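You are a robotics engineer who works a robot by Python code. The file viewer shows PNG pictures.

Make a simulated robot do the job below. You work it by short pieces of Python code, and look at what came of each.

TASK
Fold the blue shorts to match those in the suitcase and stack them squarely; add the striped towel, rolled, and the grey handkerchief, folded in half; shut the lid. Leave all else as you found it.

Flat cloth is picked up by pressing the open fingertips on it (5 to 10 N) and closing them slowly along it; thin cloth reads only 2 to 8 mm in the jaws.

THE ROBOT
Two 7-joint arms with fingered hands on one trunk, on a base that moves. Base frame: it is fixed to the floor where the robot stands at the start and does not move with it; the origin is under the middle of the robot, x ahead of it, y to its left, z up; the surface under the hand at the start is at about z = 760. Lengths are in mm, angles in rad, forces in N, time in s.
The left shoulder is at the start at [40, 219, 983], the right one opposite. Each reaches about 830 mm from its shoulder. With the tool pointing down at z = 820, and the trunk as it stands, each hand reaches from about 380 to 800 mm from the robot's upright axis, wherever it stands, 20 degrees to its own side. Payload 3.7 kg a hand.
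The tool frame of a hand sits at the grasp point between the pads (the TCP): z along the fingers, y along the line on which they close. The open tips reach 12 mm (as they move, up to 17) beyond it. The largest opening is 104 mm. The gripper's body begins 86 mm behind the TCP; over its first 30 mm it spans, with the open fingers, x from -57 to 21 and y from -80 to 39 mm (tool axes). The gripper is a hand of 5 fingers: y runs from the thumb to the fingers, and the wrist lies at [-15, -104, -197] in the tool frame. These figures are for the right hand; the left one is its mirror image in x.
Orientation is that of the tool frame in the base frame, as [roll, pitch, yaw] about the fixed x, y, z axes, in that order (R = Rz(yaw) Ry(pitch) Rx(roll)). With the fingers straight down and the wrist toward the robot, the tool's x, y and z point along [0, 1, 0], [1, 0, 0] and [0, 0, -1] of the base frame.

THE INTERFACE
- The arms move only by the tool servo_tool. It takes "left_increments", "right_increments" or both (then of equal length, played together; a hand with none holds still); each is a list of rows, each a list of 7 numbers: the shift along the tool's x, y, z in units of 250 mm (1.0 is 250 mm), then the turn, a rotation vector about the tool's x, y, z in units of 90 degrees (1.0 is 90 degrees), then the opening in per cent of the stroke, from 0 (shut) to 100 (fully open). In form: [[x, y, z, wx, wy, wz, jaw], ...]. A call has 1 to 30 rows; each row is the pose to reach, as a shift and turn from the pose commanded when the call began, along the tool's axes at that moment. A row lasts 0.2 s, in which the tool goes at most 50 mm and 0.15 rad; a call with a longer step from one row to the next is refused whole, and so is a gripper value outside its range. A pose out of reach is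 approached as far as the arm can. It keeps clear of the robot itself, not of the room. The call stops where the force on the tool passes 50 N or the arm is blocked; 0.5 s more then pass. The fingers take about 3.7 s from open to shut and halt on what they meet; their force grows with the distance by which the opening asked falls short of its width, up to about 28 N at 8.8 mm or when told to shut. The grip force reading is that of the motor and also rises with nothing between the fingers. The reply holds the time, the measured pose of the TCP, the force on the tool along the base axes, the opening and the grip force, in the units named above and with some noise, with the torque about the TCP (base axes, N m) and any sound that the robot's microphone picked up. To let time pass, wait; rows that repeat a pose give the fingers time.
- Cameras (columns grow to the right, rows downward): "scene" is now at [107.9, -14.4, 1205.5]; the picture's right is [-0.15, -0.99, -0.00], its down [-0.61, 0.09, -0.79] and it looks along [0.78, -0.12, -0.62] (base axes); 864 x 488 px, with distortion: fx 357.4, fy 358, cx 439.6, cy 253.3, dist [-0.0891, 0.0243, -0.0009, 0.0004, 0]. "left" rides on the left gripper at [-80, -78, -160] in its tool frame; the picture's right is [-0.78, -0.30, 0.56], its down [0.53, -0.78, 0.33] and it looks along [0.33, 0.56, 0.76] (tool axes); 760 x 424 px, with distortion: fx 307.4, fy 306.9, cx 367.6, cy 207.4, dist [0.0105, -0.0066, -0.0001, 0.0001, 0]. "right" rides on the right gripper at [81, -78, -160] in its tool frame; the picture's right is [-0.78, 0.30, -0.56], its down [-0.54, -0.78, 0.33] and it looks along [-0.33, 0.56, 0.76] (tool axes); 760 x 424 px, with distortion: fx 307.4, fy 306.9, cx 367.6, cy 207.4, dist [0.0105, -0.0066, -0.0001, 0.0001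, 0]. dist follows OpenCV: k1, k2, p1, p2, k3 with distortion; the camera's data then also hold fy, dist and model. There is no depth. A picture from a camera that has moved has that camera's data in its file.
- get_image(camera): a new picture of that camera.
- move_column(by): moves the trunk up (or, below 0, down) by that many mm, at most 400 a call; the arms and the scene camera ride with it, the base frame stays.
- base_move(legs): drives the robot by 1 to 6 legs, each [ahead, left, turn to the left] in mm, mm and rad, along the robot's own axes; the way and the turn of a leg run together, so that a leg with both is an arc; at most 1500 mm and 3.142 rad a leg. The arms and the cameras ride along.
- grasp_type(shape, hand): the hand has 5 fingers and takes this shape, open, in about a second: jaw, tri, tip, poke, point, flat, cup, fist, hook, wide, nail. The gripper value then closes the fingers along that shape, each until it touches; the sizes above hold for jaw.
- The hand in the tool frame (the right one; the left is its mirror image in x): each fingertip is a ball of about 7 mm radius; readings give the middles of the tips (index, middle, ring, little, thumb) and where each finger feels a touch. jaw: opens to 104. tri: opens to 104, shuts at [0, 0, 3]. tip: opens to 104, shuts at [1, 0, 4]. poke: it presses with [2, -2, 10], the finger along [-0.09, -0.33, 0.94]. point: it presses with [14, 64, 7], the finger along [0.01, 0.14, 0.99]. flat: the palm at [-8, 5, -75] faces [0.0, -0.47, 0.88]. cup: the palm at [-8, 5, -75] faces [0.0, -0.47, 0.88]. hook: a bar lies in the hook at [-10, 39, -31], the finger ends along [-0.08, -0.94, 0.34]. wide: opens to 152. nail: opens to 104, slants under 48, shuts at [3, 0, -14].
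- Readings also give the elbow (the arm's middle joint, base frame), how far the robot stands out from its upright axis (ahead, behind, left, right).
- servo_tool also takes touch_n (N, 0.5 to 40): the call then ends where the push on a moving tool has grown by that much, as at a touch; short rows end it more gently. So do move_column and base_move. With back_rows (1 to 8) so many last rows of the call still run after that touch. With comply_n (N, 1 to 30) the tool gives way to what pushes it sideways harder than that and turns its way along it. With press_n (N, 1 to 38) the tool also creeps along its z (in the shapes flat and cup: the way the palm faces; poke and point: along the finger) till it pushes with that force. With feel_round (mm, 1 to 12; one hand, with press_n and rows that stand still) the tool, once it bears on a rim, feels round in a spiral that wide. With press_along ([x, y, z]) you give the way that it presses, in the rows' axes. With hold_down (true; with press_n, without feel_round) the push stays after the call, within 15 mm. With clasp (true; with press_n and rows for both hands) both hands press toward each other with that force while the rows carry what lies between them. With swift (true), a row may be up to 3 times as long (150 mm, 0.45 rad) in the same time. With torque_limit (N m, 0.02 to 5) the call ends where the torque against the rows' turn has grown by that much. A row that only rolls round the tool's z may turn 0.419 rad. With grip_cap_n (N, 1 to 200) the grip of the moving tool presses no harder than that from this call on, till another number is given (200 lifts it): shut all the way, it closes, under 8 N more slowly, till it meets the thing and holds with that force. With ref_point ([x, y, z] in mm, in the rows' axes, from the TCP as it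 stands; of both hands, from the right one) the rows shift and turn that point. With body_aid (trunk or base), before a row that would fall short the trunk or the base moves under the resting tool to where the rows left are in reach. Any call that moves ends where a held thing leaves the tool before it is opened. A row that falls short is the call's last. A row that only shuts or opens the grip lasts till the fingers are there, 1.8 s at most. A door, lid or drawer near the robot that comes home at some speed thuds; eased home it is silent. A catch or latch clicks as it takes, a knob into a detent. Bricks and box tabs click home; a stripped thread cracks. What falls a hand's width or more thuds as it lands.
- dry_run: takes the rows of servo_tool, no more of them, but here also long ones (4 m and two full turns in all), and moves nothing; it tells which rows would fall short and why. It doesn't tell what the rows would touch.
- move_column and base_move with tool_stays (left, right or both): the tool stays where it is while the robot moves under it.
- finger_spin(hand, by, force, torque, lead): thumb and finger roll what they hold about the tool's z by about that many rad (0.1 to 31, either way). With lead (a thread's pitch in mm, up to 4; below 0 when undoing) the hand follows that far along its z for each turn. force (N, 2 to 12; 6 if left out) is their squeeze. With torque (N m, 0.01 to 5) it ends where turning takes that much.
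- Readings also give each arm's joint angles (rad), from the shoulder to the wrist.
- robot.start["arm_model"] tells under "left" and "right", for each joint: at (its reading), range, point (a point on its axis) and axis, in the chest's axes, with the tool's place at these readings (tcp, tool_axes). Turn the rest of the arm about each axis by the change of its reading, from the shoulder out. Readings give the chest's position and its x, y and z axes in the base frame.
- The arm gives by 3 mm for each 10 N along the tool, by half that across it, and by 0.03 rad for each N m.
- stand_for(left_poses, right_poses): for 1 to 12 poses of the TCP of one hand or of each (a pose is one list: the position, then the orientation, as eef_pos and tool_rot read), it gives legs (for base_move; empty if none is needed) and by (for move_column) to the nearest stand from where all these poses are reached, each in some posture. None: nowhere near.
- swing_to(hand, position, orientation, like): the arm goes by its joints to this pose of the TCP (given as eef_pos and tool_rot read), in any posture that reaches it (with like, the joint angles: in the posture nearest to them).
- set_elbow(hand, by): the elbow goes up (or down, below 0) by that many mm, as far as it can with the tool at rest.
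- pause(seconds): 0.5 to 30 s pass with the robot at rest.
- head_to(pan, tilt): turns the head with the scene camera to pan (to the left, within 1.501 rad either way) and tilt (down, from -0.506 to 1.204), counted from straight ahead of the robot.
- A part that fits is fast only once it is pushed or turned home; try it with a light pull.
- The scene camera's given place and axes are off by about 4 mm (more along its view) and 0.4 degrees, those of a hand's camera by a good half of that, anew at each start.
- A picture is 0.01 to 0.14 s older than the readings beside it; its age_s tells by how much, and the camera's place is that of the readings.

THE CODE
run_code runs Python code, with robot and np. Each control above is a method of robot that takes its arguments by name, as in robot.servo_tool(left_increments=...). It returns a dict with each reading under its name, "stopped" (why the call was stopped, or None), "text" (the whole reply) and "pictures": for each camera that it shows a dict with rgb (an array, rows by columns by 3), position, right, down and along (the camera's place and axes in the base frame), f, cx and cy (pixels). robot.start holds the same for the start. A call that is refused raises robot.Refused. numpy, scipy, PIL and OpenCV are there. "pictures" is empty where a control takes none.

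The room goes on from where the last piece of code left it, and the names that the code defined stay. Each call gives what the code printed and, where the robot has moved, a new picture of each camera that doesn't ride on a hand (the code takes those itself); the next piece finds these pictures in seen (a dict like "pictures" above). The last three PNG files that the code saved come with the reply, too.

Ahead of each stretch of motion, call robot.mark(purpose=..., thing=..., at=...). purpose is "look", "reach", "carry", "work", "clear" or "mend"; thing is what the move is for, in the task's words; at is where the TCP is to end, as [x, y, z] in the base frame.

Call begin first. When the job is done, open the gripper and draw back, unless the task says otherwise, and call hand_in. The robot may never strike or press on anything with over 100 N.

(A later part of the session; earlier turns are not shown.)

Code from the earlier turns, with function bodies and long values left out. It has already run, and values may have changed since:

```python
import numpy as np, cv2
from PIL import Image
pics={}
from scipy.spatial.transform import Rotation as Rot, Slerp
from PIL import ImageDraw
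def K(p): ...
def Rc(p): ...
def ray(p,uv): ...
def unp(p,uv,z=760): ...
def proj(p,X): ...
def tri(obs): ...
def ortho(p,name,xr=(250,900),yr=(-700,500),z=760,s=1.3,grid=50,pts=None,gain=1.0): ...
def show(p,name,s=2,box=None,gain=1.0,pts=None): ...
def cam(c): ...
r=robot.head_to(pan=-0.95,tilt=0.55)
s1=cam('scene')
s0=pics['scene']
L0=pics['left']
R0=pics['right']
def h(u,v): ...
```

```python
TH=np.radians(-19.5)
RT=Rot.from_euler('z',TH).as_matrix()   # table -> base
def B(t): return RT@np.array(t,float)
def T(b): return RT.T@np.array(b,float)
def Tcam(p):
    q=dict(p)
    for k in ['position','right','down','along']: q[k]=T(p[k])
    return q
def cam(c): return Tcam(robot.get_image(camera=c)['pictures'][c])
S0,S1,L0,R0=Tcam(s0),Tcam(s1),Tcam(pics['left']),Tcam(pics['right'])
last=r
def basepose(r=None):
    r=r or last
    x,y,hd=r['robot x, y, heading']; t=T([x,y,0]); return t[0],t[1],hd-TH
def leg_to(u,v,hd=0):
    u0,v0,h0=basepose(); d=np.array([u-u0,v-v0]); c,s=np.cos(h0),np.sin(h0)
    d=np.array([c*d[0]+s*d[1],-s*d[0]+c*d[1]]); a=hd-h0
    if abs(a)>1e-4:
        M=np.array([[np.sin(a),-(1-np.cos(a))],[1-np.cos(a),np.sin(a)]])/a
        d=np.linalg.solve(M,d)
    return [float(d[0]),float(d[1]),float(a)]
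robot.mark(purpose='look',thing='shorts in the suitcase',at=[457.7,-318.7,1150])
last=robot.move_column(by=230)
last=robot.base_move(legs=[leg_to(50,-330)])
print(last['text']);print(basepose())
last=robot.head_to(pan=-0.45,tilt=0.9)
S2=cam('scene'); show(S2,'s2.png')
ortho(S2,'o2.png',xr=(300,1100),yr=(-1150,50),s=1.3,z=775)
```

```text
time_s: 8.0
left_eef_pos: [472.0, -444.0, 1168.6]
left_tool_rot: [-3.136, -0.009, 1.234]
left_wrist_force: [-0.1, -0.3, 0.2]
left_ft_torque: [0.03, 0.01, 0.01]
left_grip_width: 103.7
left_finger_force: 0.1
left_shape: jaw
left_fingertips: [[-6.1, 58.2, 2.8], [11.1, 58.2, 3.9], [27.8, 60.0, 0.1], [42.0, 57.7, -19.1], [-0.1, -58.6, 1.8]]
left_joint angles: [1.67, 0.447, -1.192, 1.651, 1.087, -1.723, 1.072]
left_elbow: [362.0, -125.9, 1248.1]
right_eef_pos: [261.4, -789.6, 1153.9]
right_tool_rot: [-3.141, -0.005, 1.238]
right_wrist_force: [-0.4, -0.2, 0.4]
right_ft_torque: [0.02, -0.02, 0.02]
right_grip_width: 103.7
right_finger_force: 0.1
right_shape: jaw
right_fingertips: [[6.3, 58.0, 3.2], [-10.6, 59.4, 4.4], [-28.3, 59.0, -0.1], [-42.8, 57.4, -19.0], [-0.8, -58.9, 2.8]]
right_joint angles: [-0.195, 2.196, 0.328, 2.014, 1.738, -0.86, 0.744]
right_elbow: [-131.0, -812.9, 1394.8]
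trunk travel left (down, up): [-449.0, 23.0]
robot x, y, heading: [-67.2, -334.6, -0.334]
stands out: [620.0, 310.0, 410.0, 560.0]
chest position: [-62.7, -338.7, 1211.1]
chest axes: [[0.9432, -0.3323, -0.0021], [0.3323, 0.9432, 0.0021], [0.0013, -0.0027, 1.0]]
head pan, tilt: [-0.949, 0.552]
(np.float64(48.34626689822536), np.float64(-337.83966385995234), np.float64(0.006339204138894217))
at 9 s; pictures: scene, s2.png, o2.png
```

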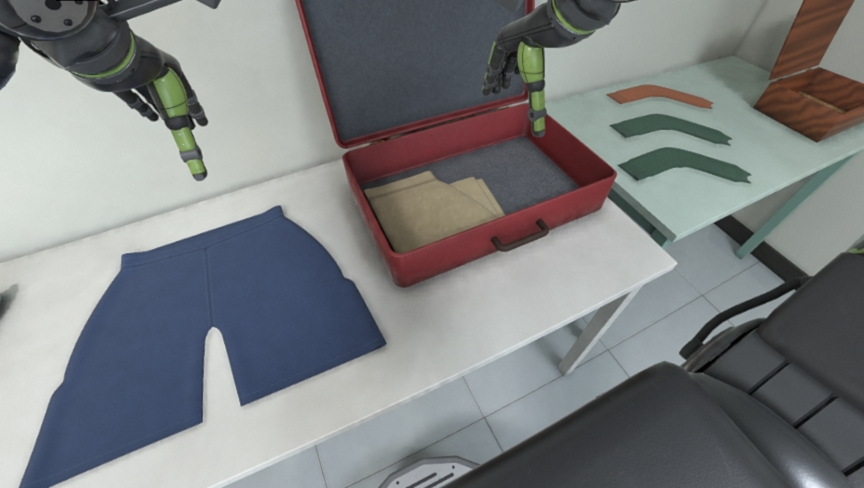

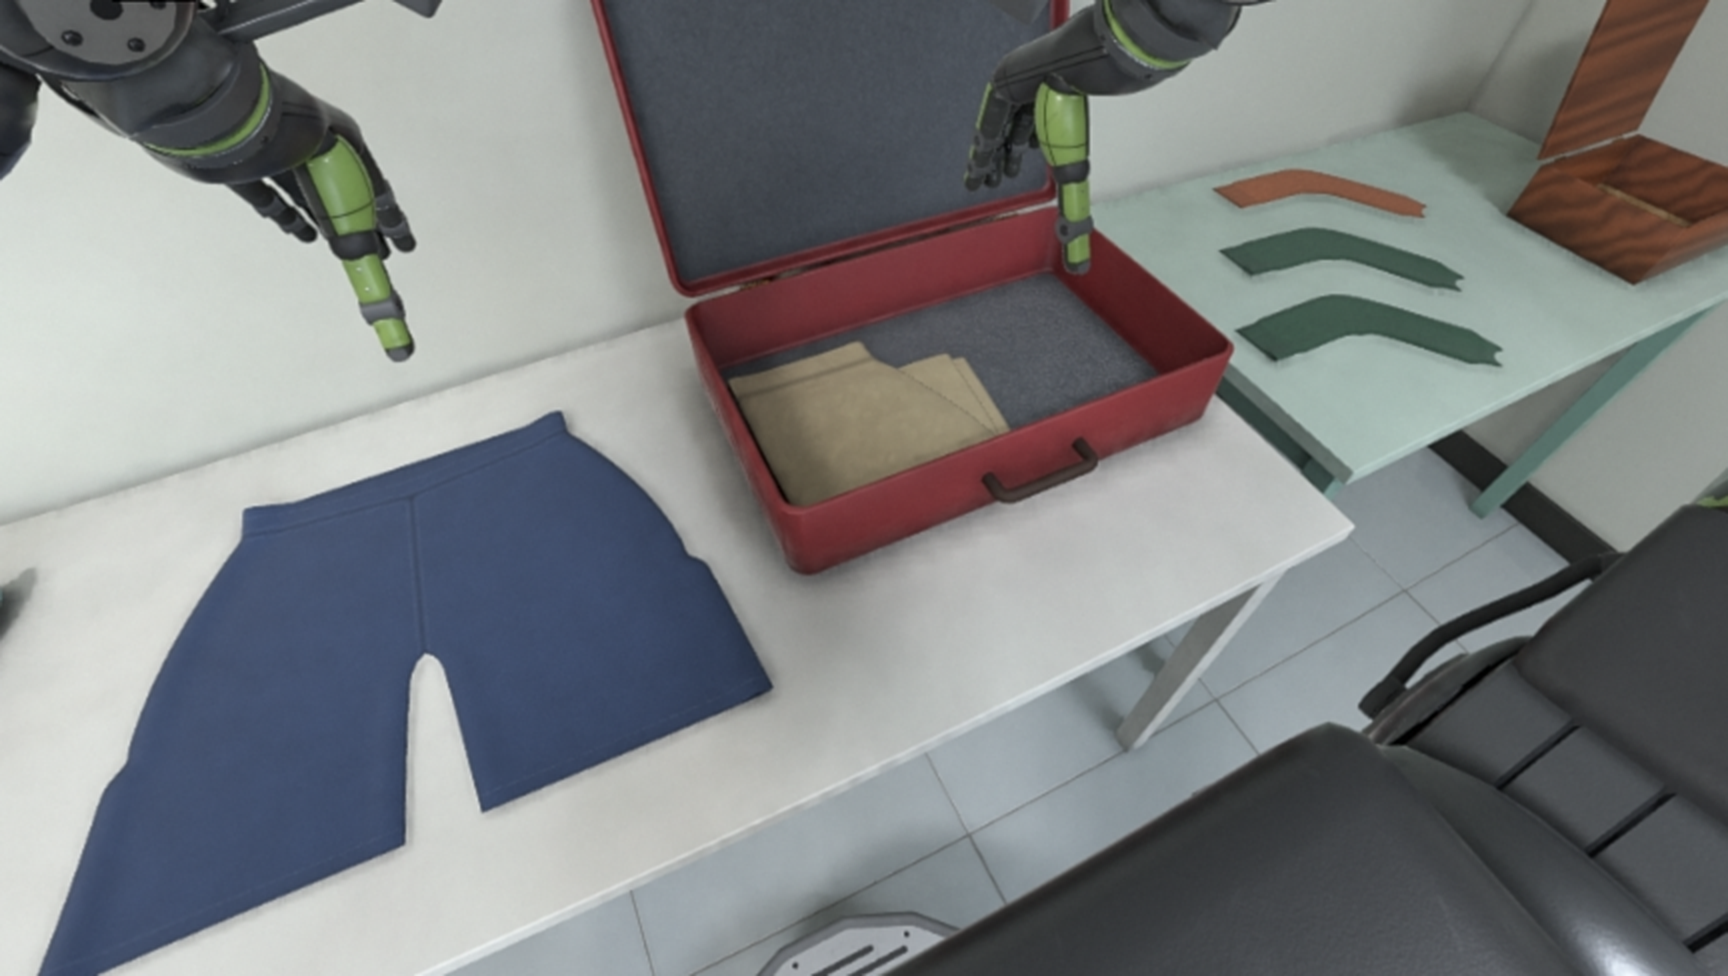

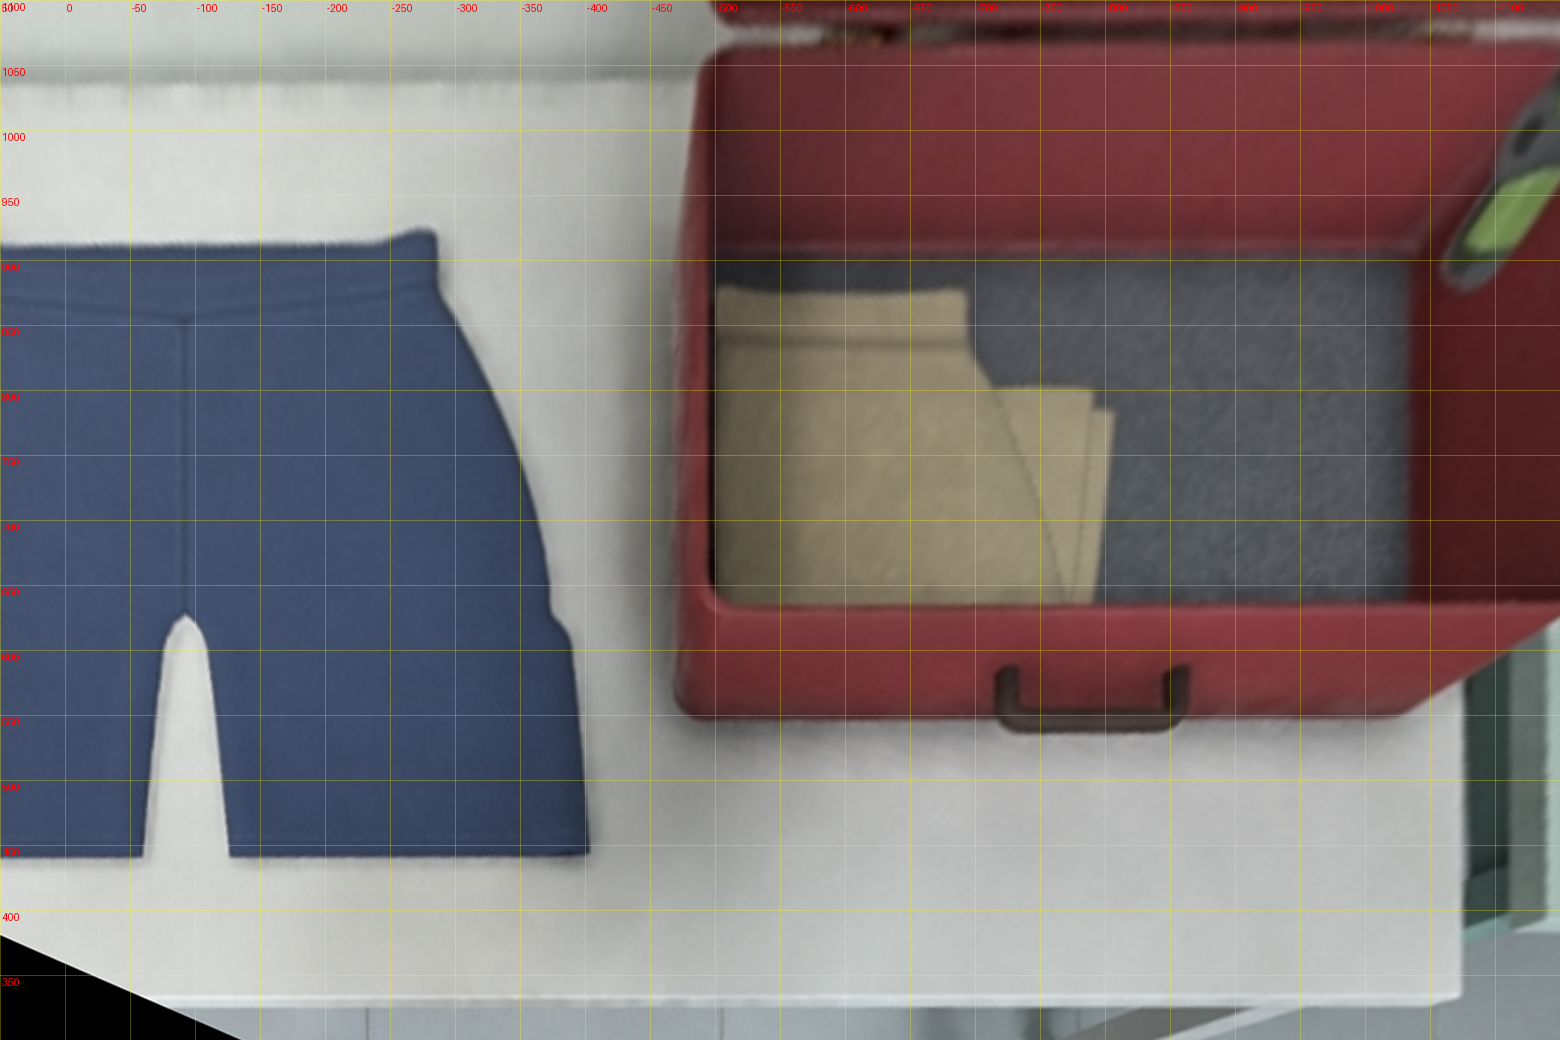

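```python
L2=cam('left');R2=cam('right')
show(L2,'l.png');show(R2,'r.png')
# average several frames for less grain
def avg(c,n=6):
    ps=[cam(c) for _ in range(n)]; q=dict(ps[-1]); q['rgb']=np.mean([p['rgb'] for p in ps],0).round().astype(np.uint8); return q
S2=avg('scene')
show(S2,'z.png',s=8,box=(340,150,530,270),gain=1.2)
```

```text
at 9 s; pictures: l.png, r.png, z.png
```

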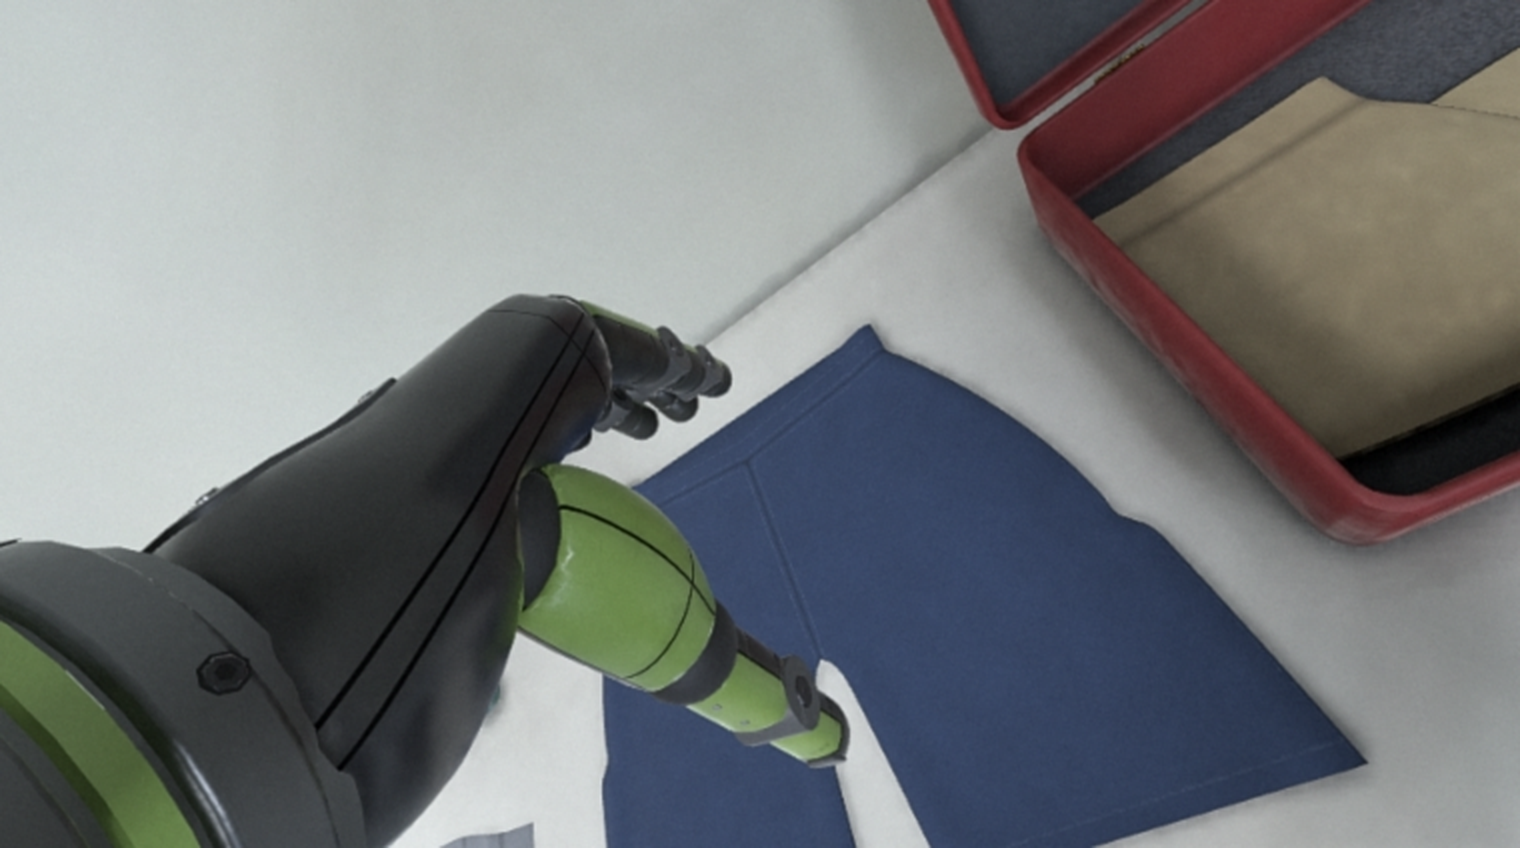

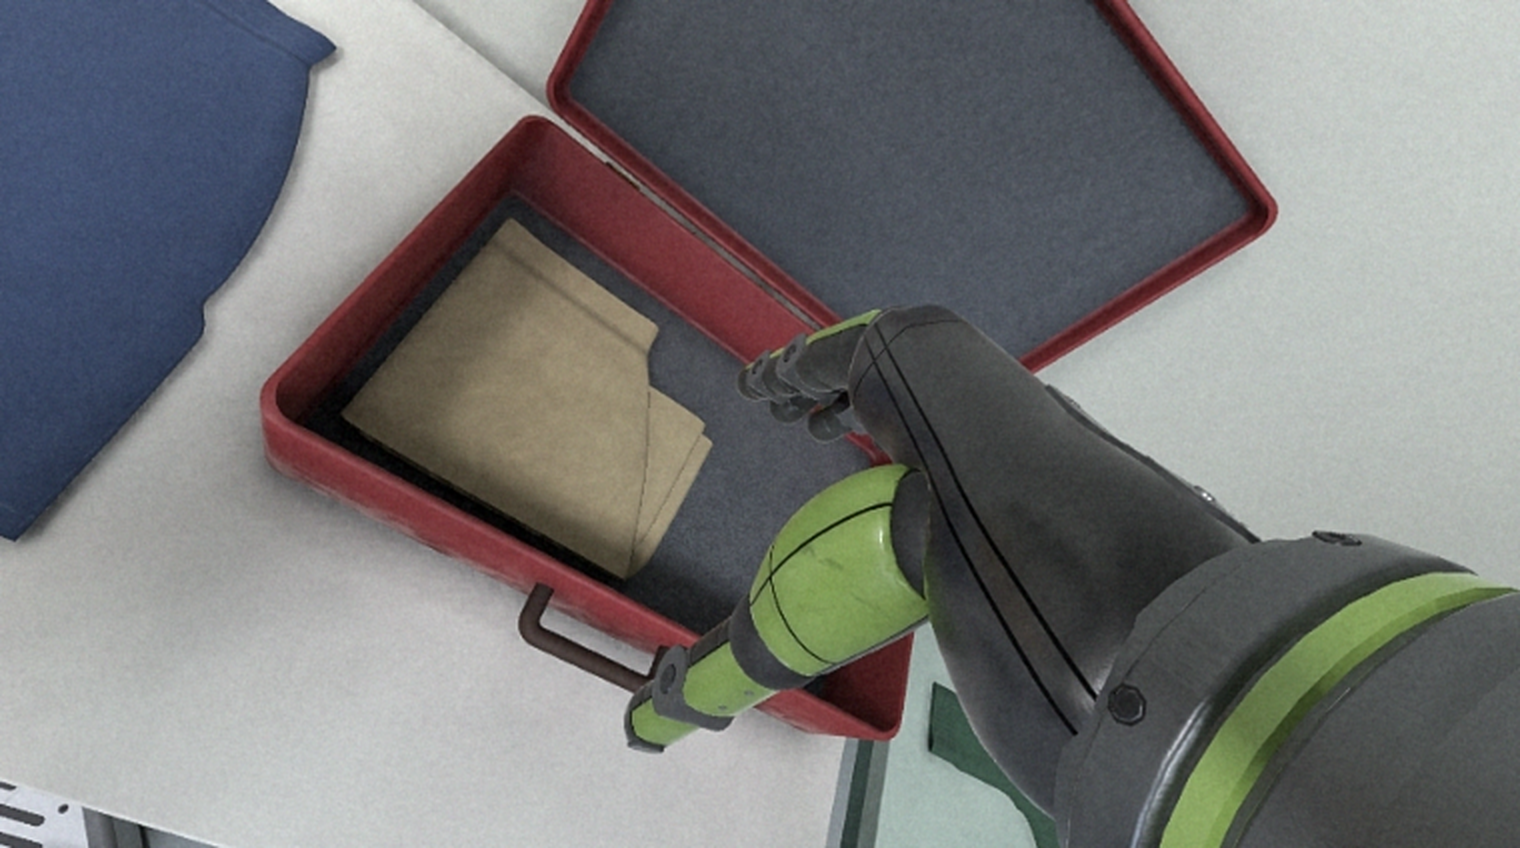

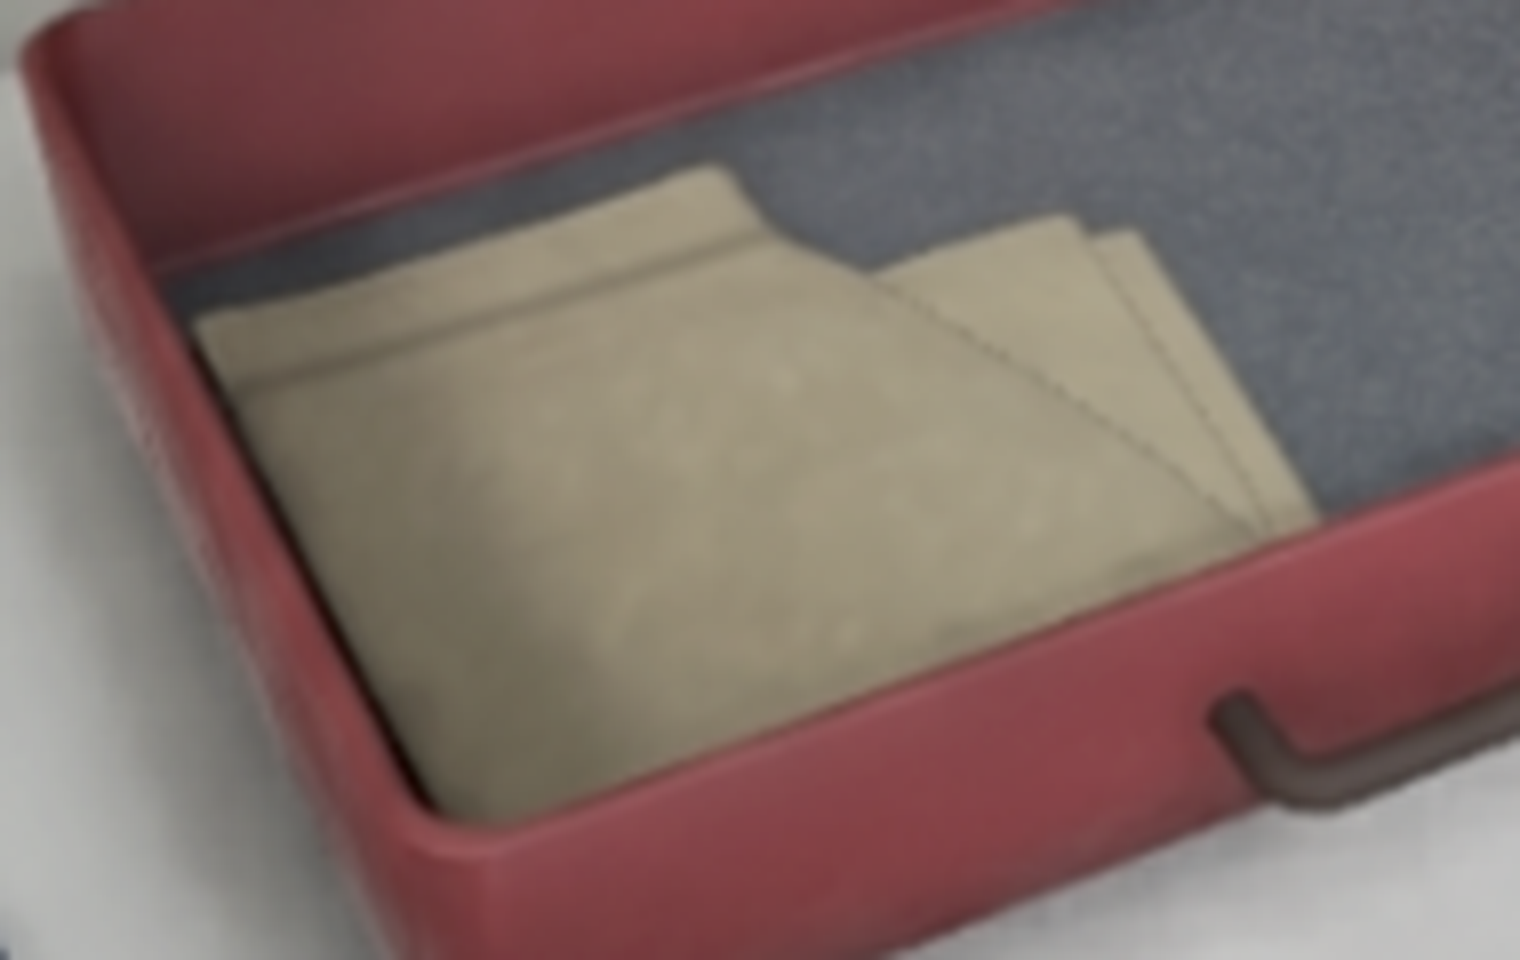

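```python
R2=avg('right');L2=avg('left')
def zz(u,v,box=(340,150),s=8): return ((u+.5)/s-.5+box[0],(v+.5)/s-.5+box[1])
print('tan waist L',tri([(S2,zz(193,318)),(R2,h(511,218))]))
print('tan waist R',tri([(S2,zz(722,163)),(R2,h(658,327)),(L2,h(1324,77))]))
print('tan hem1',tri([(S2,zz(1070,213)),(R2,h(704,424))]))
print('tan hem2',tri([(S2,zz(1137,229)),(R2,h(712,441))]))
print('blue waist R',tri([(S2,h(562,411)),(R2,h(336,47)),(L2,h(870,323))]))
print('blue hem R',tri([(S2,h(773,687)),(R2,h(17,541)),(L2,h(1368,763))]))
print('crotch',tri([(S2,h(427,653)),(L2,h(822,659))]))
print('waistband c',tri([(S2,h(410,498)),(L2,h(748,461))]))
print('rim FL',tri([(S2,h(797,513)),(R2,h(268,400)),(L2,h(1375,500))]))
print('rim BL',tri([(S2,h(690,310)),(R2,h(533,120)),(L2,h(1023,150))]))
print('rim FR',tri([(S2,h(1230,347)),(R2,h(893,733))]))
ortho(R2,'oR.png',xr=(450,1000),yr=(-1100,-400),s=2,z=778,gain=1.5)
ortho(S2,'oS.png',xr=(350,1000),yr=(-450,300),s=2,z=765,gain=1.5)
```

```text
tan waist L (array([ 853.1, -498.1,  796.9]), [1.5726773589504177, 1.5726773589504088])
tan waist R (array([ 852.1, -678.6,  792. ]), [6.457840892569593, 0.928587228744551, 5.564424185268523])
tan hem1 (array([ 765.4, -765.6,  810.8]), [3.1090882166812106, 3.109088216681277])
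tan hem2 (array([ 757.2, -784.9,  803.7]), [4.638557302536608, 4.638557302536741])
blue waist R (array([ 915.4, -284.6,  775.8]), [2.9794711020798825, 1.7107870607141966, 3.4383374370549213])
blue hem R (array([ 447.3, -401.2,  766.3]), [2.814252490855532, 2.388104107893056, 4.799093742360613])
crotch (array([631.3, -89.3, 769.9]), [3.078692826234638, 3.078692826234579])
waistband c (array([855.1, -88.6, 772.9]), [0.9508348607326251, 0.9508348607327444])
rim FL (array([ 561.9, -475.5,  867.1]), [8.3974820813167, 3.96714316874647, 5.219362521566458])
rim BL (array([ 895.6, -472.7,  880.3]), [5.466374439766774, 3.4404114558750996, 4.4495278643508005])
rim FR (array([  559.8, -1026.8,   878.4]), [6.646487173627428, 6.646487173627307])
at 9 s; pictures: oR.png, oS.png
```

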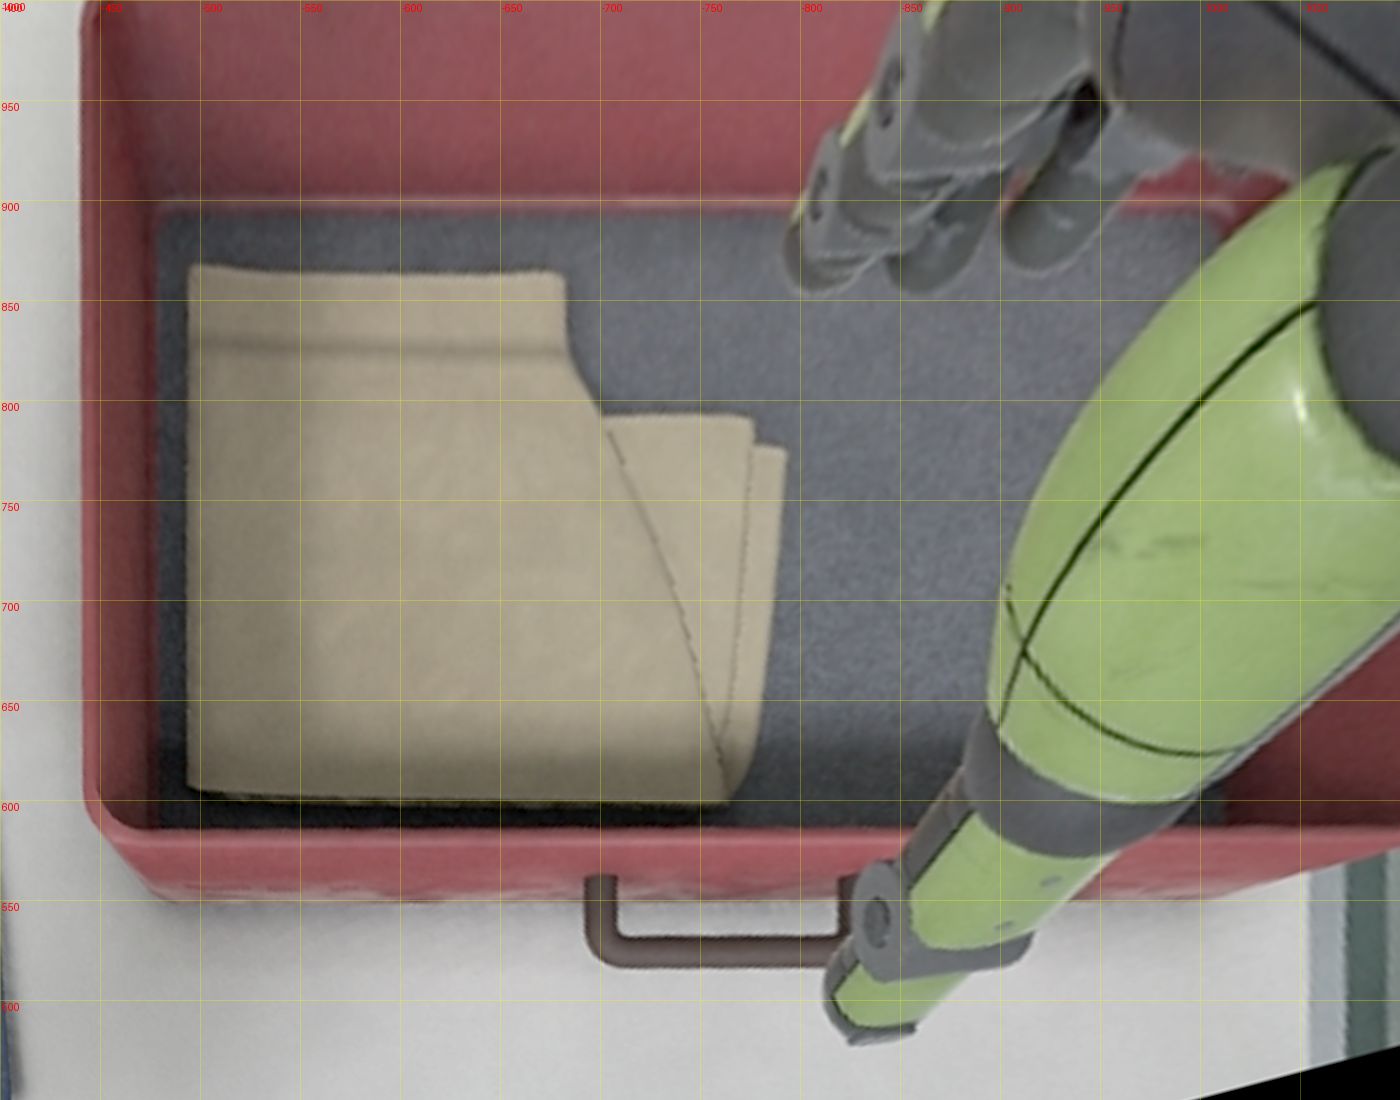

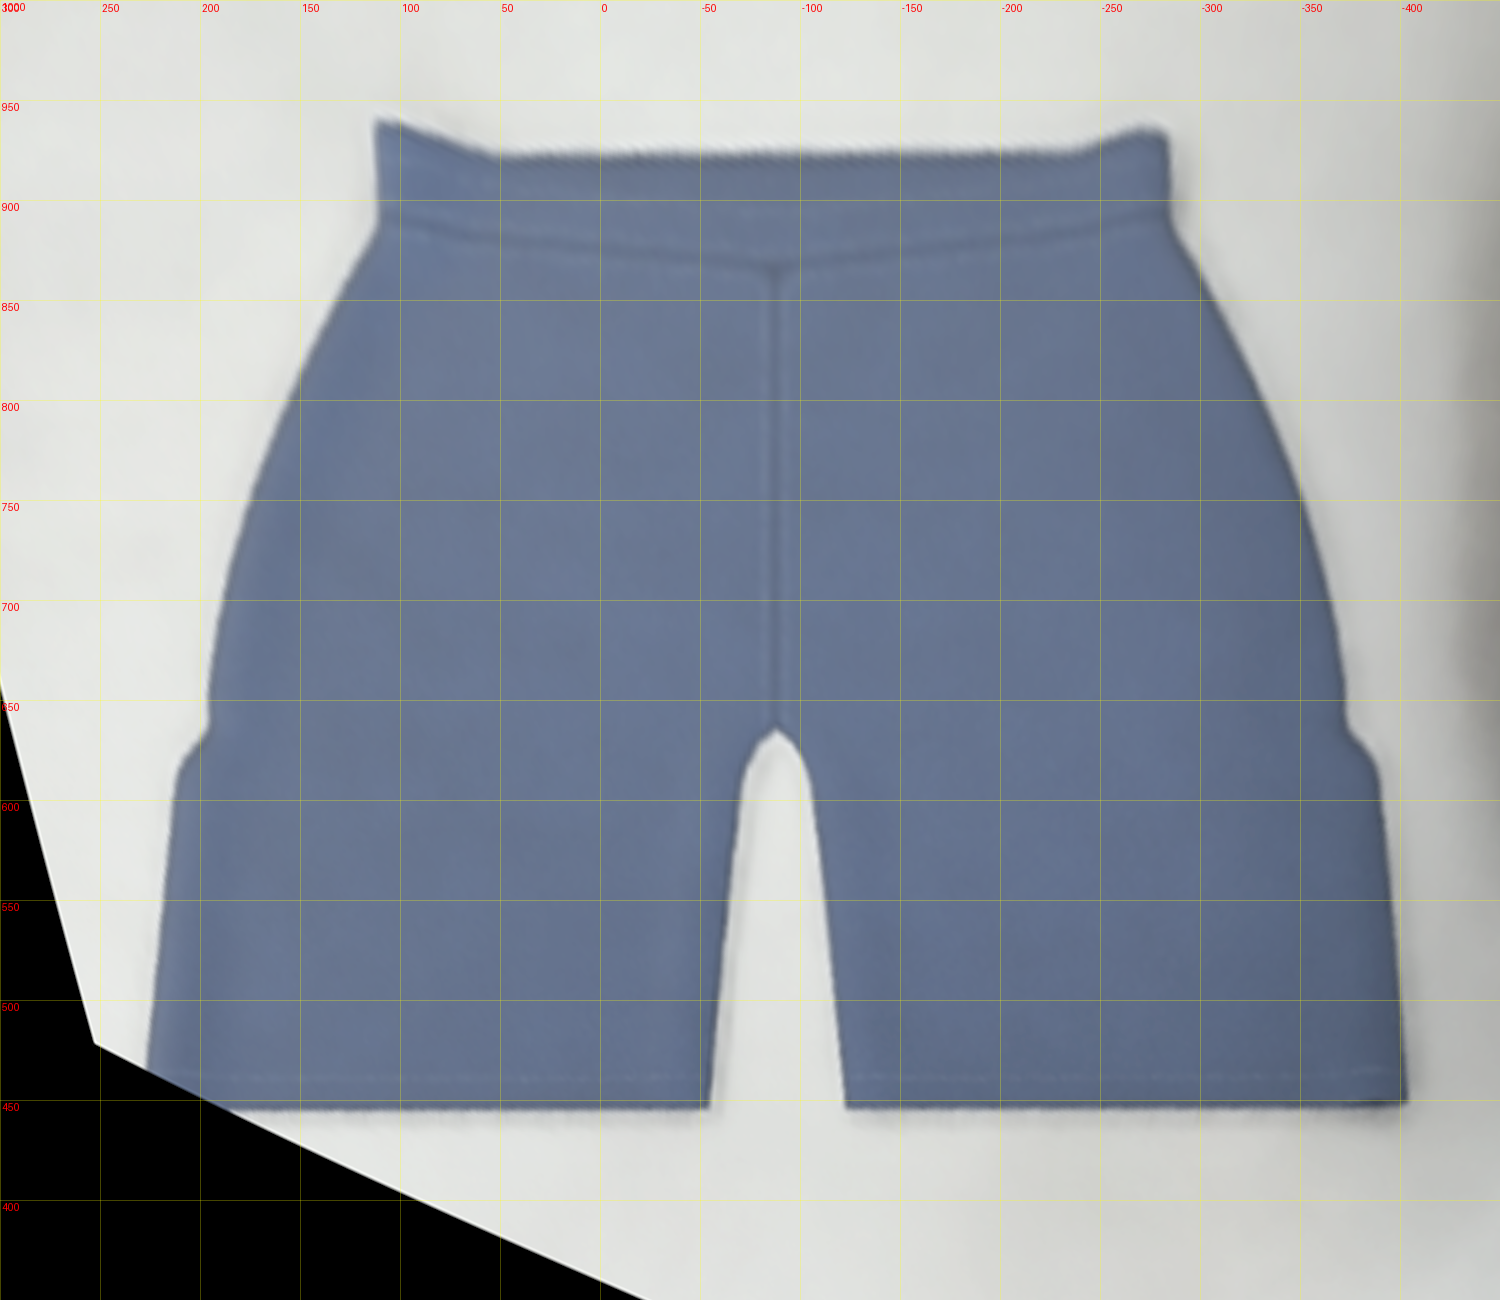

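```python
robot.mark(purpose='look',thing='table edge',at=last['right_eef_pos'])
last=robot.head_to(pan=0.1,tilt=1.2)
S3=avg('scene'); show(S3,'s3.png')
print(S3['position'])
print('slot',tri([(S2,h(793,966)),(R2,h(63,808))]))
```

```text
[ 130.9 -333.4 1395.1]
slot (array([ 264.6, -379.4,  252.8]), [78.73047673051832, 78.73047673051836])
at 11 s; pictures: scene, s3.png
```

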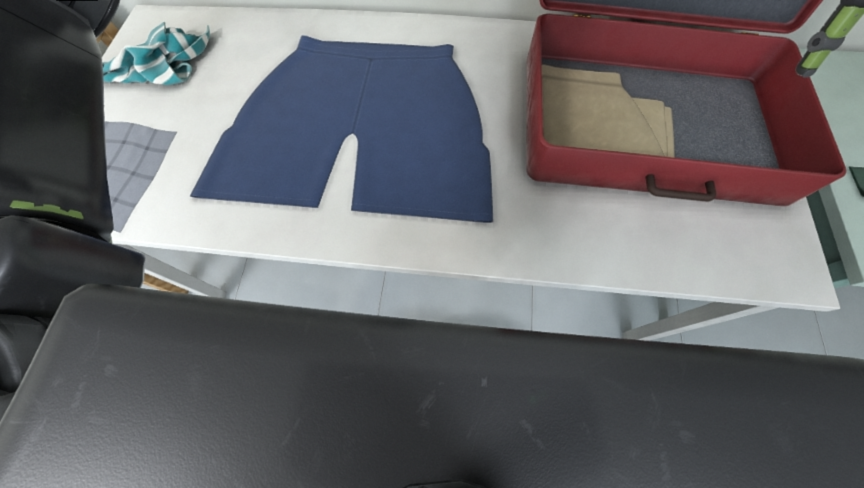

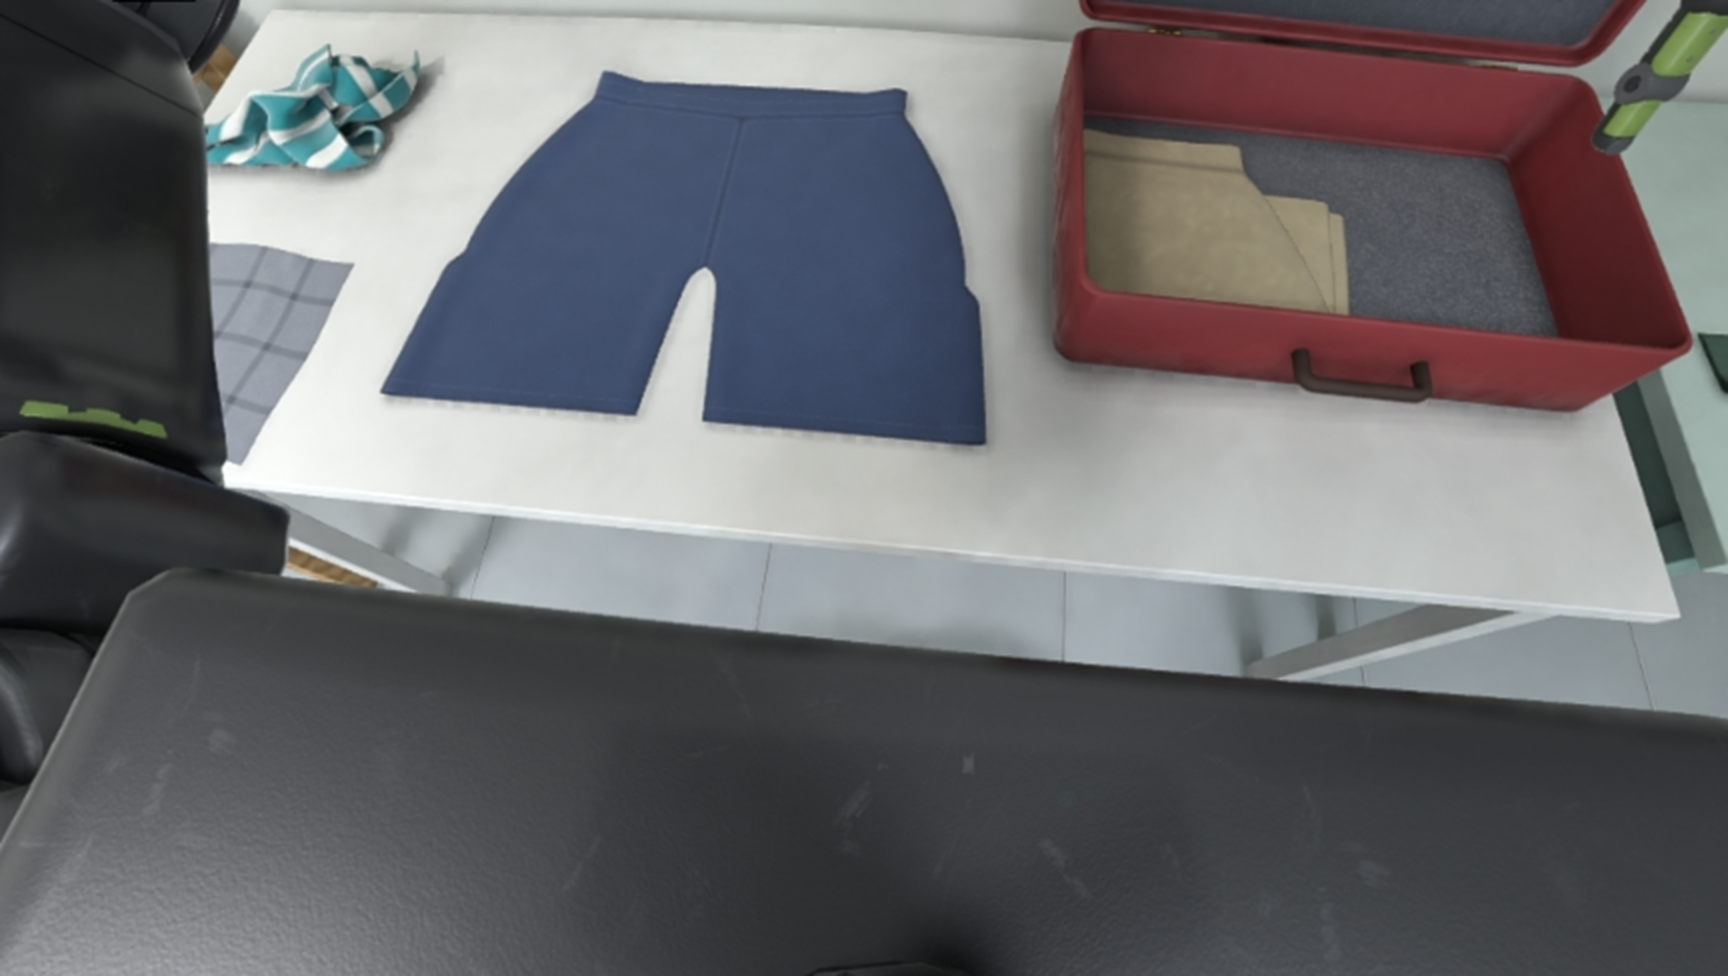

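```python
from scipy.optimize import least_squares
AM=robot.start['arm_model']
def fk(hand,q,allp=False):
    m=AM[hand]; R=np.eye(3); t=np.zeros(3); P=[]
    for i in range(7):
        a=np.array(m['axis'][i]);a=a/np.linalg.norm(a);p=np.array(m['point'][i])
        P.append(R@p+t)
        Ri=Rot.from_rotvec(a*(q[i]-m['at'][i])).as_matrix()
        t=R@(p-Ri@p)+t; R=R@Ri
    pos=R@np.array(m['tcp'])+t; Rt=R@np.array(m['tool_axes']).T
    return (pos,Rt,np.array(P)) if allp else (pos,Rt)
def ik(hand,pos,Rt,q0,w=0.3):
    lo,hi=np.array(AM[hand]['range']).T; q0=np.clip(q0,lo+.06,hi-.06)
    def f(q):
        p,R=fk(hand,q); return np.r_[p-pos,200*Rot.from_matrix(R@Rt.T).as_rotvec(),w*(q-q0)]
    s=least_squares(f,q0,bounds=(lo+.05,hi-.05),max_nfev=60)
    return s.x,np.linalg.norm(s.fun[:6])
R_DOWN=np.array([[0,1,0],[1,0,0],[0,0,-1.]]).T
def ori(yaw=0,pitch=0,roll=0):
    """table frame. yaw: heading of tool y (deg, left +). pitch>0: fingers point toward tool y (forward). roll>0: fingers point to +v (about table u axis)"""
    return Rot.from_euler('x',roll,degrees=True).as_matrix()@Rot.from_euler('z',yaw,degrees=True).as_matrix()@Rot.from_euler('y',-pitch,degrees=True).as_matrix()@R_DOWN
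print(ori(0,30,0)[:,2].round(2),ori(0,0,30)[:,2].round(2))
def pose(hand,r=None):
    r=r or last
    return T(r[hand+'_eef_pos']),RT.T@Rot.from_euler('xyz',r[hand+'_tool_rot']).as_matrix()
def to_chest(pos,Rt,st):
    u,v,hd,z=st; Rz=Rot.from_euler('z',hd,degrees=True).as_matrix()
    return Rz.T@(np.array(pos,float)-np.array([u,v,z])),Rz.T@Rt
def segd(a,b,c,d):
    s=np.linspace(0,1,12)[:,None]; A=a+(b-a)*s; C=c+(d-c)*s
    return np.min(np.linalg.norm(A[:,None]-C[None],axis=2))
def caps(hand,q):
    p,R,P=fk(hand,q,True); sx=1 if hand=='right' else -1
    return [(P[1],P[3],60),(P[3],P[5],52),(P[5],P[6],52),(P[6],p+R@np.array([-15*sx,-10,-70]),45),(p+R@np.array([-15*sx,-10,-70]),p,40),(P[6],p+R@np.array([81*sx,-78,-160]),25)]
def clear(ql,qr):
    return min(segd(a,b,c,d)-r1-r2 for a,b,r1 in caps('left',ql) for c,d,r2 in caps('right',qr))
for hd in ['left','right']:
    print(hd,pose(hd)[0],last[hd+'_joint angles'],fk(hd,last[hd+'_joint angles'],True))
```

```text
[ 0.5  0.  -0.9] [ 0.   0.5 -0.9]
left [ 593.3 -259.4 1168.4] [1.67, 0.447, -1.192, 1.651, 1.087, -1.723, 1.072] (array([538.2,  79.8, -40.6]), array([[-0.,  1., -0.],
       [ 1.,  0.,  0.],
       [ 0., -0., -1.]]), array([[ 38.8, 151.7,   0.5],
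       [ 38.8, 220.2,   0.4],
       [124.2, 261.3,   9. ],
       [330.6, 340.6,  37.1],
       [376.2, 266.4,  77.1],
       [433.8,  93.3, 156.8],
       [467. ,  93.7, 112.8]]))
right [ 510.5 -656.1 1154.3] [-0.195, 2.196, 0.328, 2.014, 1.738, -0.86, 0.742] (array([ 454.7, -316.7,  -53.5]), array([[-0.,  1.,  0.],
       [ 1.,  0.,  0.],
       [ 0.,  0., -1.]]), array([[  38.8, -149.6,    0.8],
       [  38.8, -218.1,    0.9],
       [  49.5, -295.2,   55.6],
       [  94.1, -471.3,  184.8],
       [ 182.9, -435.8,  178.9],
       [ 349.5, -332.8,  143.2],
       [ 382.7, -332.4,   99.4]]))
at 11 s; pictures: none, as the robot has not moved
```

```python
ZT=762; V0=-87
def fold_pose(th,which):
    c,s=np.cos(np.radians(th)),np.sin(np.radians(th))
    if which=='near': return np.array([475,V0+256*c,ZT+14+12*th/180+0.78*256*s]),ori(75,0,35*th/180)
    else: return np.array([875,V0+172*c,ZT+14+12*th/180+0.72*172*s]),ori(0,0,35*th/180)
ql0=np.array(last['left_joint angles']);qr0=np.array(last['right_joint angles'])
def test(st,ths,verbose=True):
    ql,qr=ql0,qr0;out=[]
    for th in ths:
        pl,Rl=to_chest(*fold_pose(th,'far'),st);pr,Rr=to_chest(*fold_pose(th,'near'),st)
        ql,el=ik('left',pl,Rl,ql);qr,er=ik('right',pr,Rr,qr)
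        Pl=fk('left',ql,True)[2];Pr=fk('right',qr,True)[2]
        if verbose: print(th,'err',round(el,1),round(er,1),'clear',round(clear(ql,qr)),'L',pl,'R',pr,'wristR',Pr[5],'elbowR',Pr[3],'ql',ql,'qr',qr)
for st,ths in [((140,170,-28,1010),[0,25,50]),((140,200,-28,1010),[0,25,50]),((140,-250,-12,1010),[125,150,180])]:
    print(st);test(st,ths)
```

```text
(140, 170, -28, 1010)
0 err 0.0 154.8 clear 217 L [ 688.9  270.  -234. ] R [ 296.3  156.4 -234. ] wristR [ 302.  -125.   -11.7] elbowR [ 281.6 -390.   112.6] ql [ 1.4  0.5 -1.3  1.   0.8 -1.3  1.1] qr [-1.1  2.5  1.   2.3  1.8 -0.2 -0.3]
25 err 0.0 105.5 clear 173 L [ 696.4  255.8 -180. ] R [ 307.5  135.2 -147.9] wristR [ 318.5 -109.4   34.3] elbowR [ 281.  -388.7  115.9] ql [ 1.5  0.4 -1.4  0.9  0.8 -1.4  1. ] qr [-1.1  2.5  1.2  2.2  2.2 -0.3 -0.5]
50 err 0.0 46.4 clear 112 L [ 717.7  215.8 -135.8] R [339.2  75.6 -77.7] wristR [ 364.8 -108.8   87.6] elbowR [ 280.2 -388.1  118.4] ql [ 1.6  0.1 -1.4  0.5  0.8 -1.4  0.8] qr [-1.1  2.5  1.3  2.   2.5 -0.6 -0.7]
(140, 200, -28, 1010)
0 err 0.0 134.2 clear 211 L [ 703.   243.5 -234. ] R [ 310.3  129.9 -234. ] wristR [ 312.1 -127.4  -14.6] elbowR [ 281.6 -390.2  112.3] ql [ 1.4  0.4 -1.4  0.9  0.8 -1.3  1.1] qr [-1.1  2.5  1.   2.3  1.9 -0.2 -0.4]
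25 err 0.0 85.8 clear 164 L [ 710.5  229.3 -180. ] R [ 321.6  108.7 -147.9] wristR [ 332.2 -111.4   34.8] elbowR [ 281.  -388.8  115.7] ql [ 1.5  0.3 -1.4  0.8  0.8 -1.4  1. ] qr [-1.1  2.5  1.2  2.2  2.2 -0.4 -0.6]
50 err 6.0 30.9 clear 67 L [ 731.8  189.3 -135.8] R [353.3  49.2 -77.7] wristR [ 385.  -115.3   91.6] elbowR [ 280.3 -388.1  118.2] ql [ 1.7 -0.1 -1.4  0.1  0.9 -1.3  0.7] qr [-1.1  2.5  1.3  2.   2.5 -0.7 -0.8]
(140, -250, -12, 1010)
125 err 0.0 13.3 clear 92 L [ 705.6  215.8 -124.2] R [324.3  85.5 -62.1] wristR [ 342.3 -105.1   71.5] elbowR [ 280.4 -388.2  117.9] ql [ 1.6  0.2 -1.5  0.7  0.8 -1.4  0.6] qr [-1.1  2.5  1.3  2.1  2.3 -0.3 -0.4]
150 err 1.1 11.1 clear 79 L [ 716.   166.6 -162.1] R [ 339.9   12.2 -124.2] wristR [ 358.1 -169.6    8.4] elbowR [ 255.1 -428.8   99.8] ql [ 1.6 -0.2 -1.5  0.1  0.8 -1.3  0.5] qr [-1.1  2.4  1.   2.2  2.8 -0.3 -1.1]
180 err 15.7 60.1 clear 106 L [ 720.8  144.  -222. ] R [ 347.   -21.3 -222. ] wristR [ 341.2 -196.7  -50.3] elbowR [ 250.8 -436.    93.4] ql [ 1.5 -0.2 -1.6  0.1  0.7 -1.2  0.6] qr [-1.1  2.3  0.8  2.2  2.8 -0.2 -1.2]
at 11 s; pictures: none, as the robot has not moved
```

```python
rng=np.random.default_rng(0)
def iks(hand,pos,Rt,n=25):
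    lo,hi=np.array(AM[hand]['range']).T;S=[]
    for i in range(n):
        q,e=ik(hand,pos,Rt,lo+(hi-lo)*rng.random(7),w=0.05)
        if e<2: S.append((np.min(np.minimum(q-lo,hi-q)),q))
    S.sort(key=lambda a:-a[0]);return S
for st,th in [((140,170,-28,1010),0),((140,-250,-12,1010),180)]:
    pr,Rr=to_chest(*fold_pose(th,'near'),st)
    print(st,th,pr)
    for m,q in iks('right',pr,Rr)[:8]:
        P=fk('right',q,True)[2];print(round(m,2),q,'elbow',P[3],'wrist',P[5])
```

```text
(140, 170, -28, 1010) 0 [ 296.3  156.4 -234. ]
0.49 [ 1.2  0.1 -1.3  1.8  1.3 -1.2 -0.2] elbow [ 335.5 -225.5 -112.7] wrist [334.4  58.  -36.8]
0.47 [ 1.1  0.1 -1.3  1.8  1.3 -1.3 -0.2] elbow [ 328.  -219.9 -130.7] wrist [334.4  58.  -36.8]
0.43 [ 1.   0.  -1.2  1.8  1.2 -1.4 -0.2] elbow [ 315.5 -209.9 -155.1] wrist [334.4  58.  -36.8]
0.42 [ 1.   0.  -1.2  1.8  1.2 -1.4 -0.2] elbow [ 312.4 -207.3 -160.3] wrist [334.4  58.  -36.8]
0.41 [ 1.   0.  -1.1  1.8  1.2 -1.4 -0.2] elbow [ 308.8 -204.2 -166. ] wrist [334.4  58.  -36.8]
0.32 [ 2.1 -0.1 -2.2  1.8 -0.7  0.3  2.5] elbow [ 320.1 -174.3  142. ] wrist [334.2  58.  -36.8]
0.29 [ 0.8 -0.1 -0.9  1.8  1.  -1.7 -0.3] elbow [ 267.4 -166.4 -213.7] wrist [334.4  58.  -36.8]
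0.18 [ 2.2 -0.2 -2.3  1.8  0.4  0.2  1.6] elbow [ 288.5 -135.3  179.1] wrist [334.3  58.1 -36.7]
(140, -250, -12, 1010) 180 [ 347.   -21.3 -222. ]
0.49 [ 1.   0.9 -1.3  2.  -0.9  0.6  2.1] elbow [ 213.9 -462.4 -102.3] wrist [ 376.  -218.5 -120.4]
0.49 [ 1.1  0.9 -1.4  2.  -0.8  0.6  2.1] elbow [ 218.  -464.   -90.9] wrist [ 376.  -218.5 -120.4]
0.49 [ 1.3  1.  -1.7  2.  -0.6  0.5  1.9] elbow [ 232.  -464.8  -52. ] wrist [ 376.  -218.5 -120.4]
0.49 [ 1.5  0.9 -1.9  2.  -0.3  0.5  1.7] elbow [ 242.3 -461.   -23.4] wrist [ 376.1 -218.5 -120.4]
0.49 [ 0.6  0.8 -0.7  2.   1.9 -0.9 -0.8] elbow [ 182.5 -428.  -189.6] wrist [ 376.1 -218.5 -120.6]
0.49 [ 1.1  1.  -1.4  2.   2.4 -0.6 -1.1] elbow [ 220.4 -464.6  -84.1] wrist [ 376.1 -218.5 -120.6]
0.35 [ 1.3  1.  -1.6  2.   2.5 -0.5 -1.2] elbow [ 229.  -465.2  -60.4] wrist [ 376.1 -218.5 -120.6]
0.34 [ 0.3  0.1 -0.1  2.  -1.7  1.7  2.4] elbow [ 144.6 -262.4 -295.5] wrist [ 376.  -218.5 -120.5]
at 11 s; pictures: none, as the robot has not moved
```

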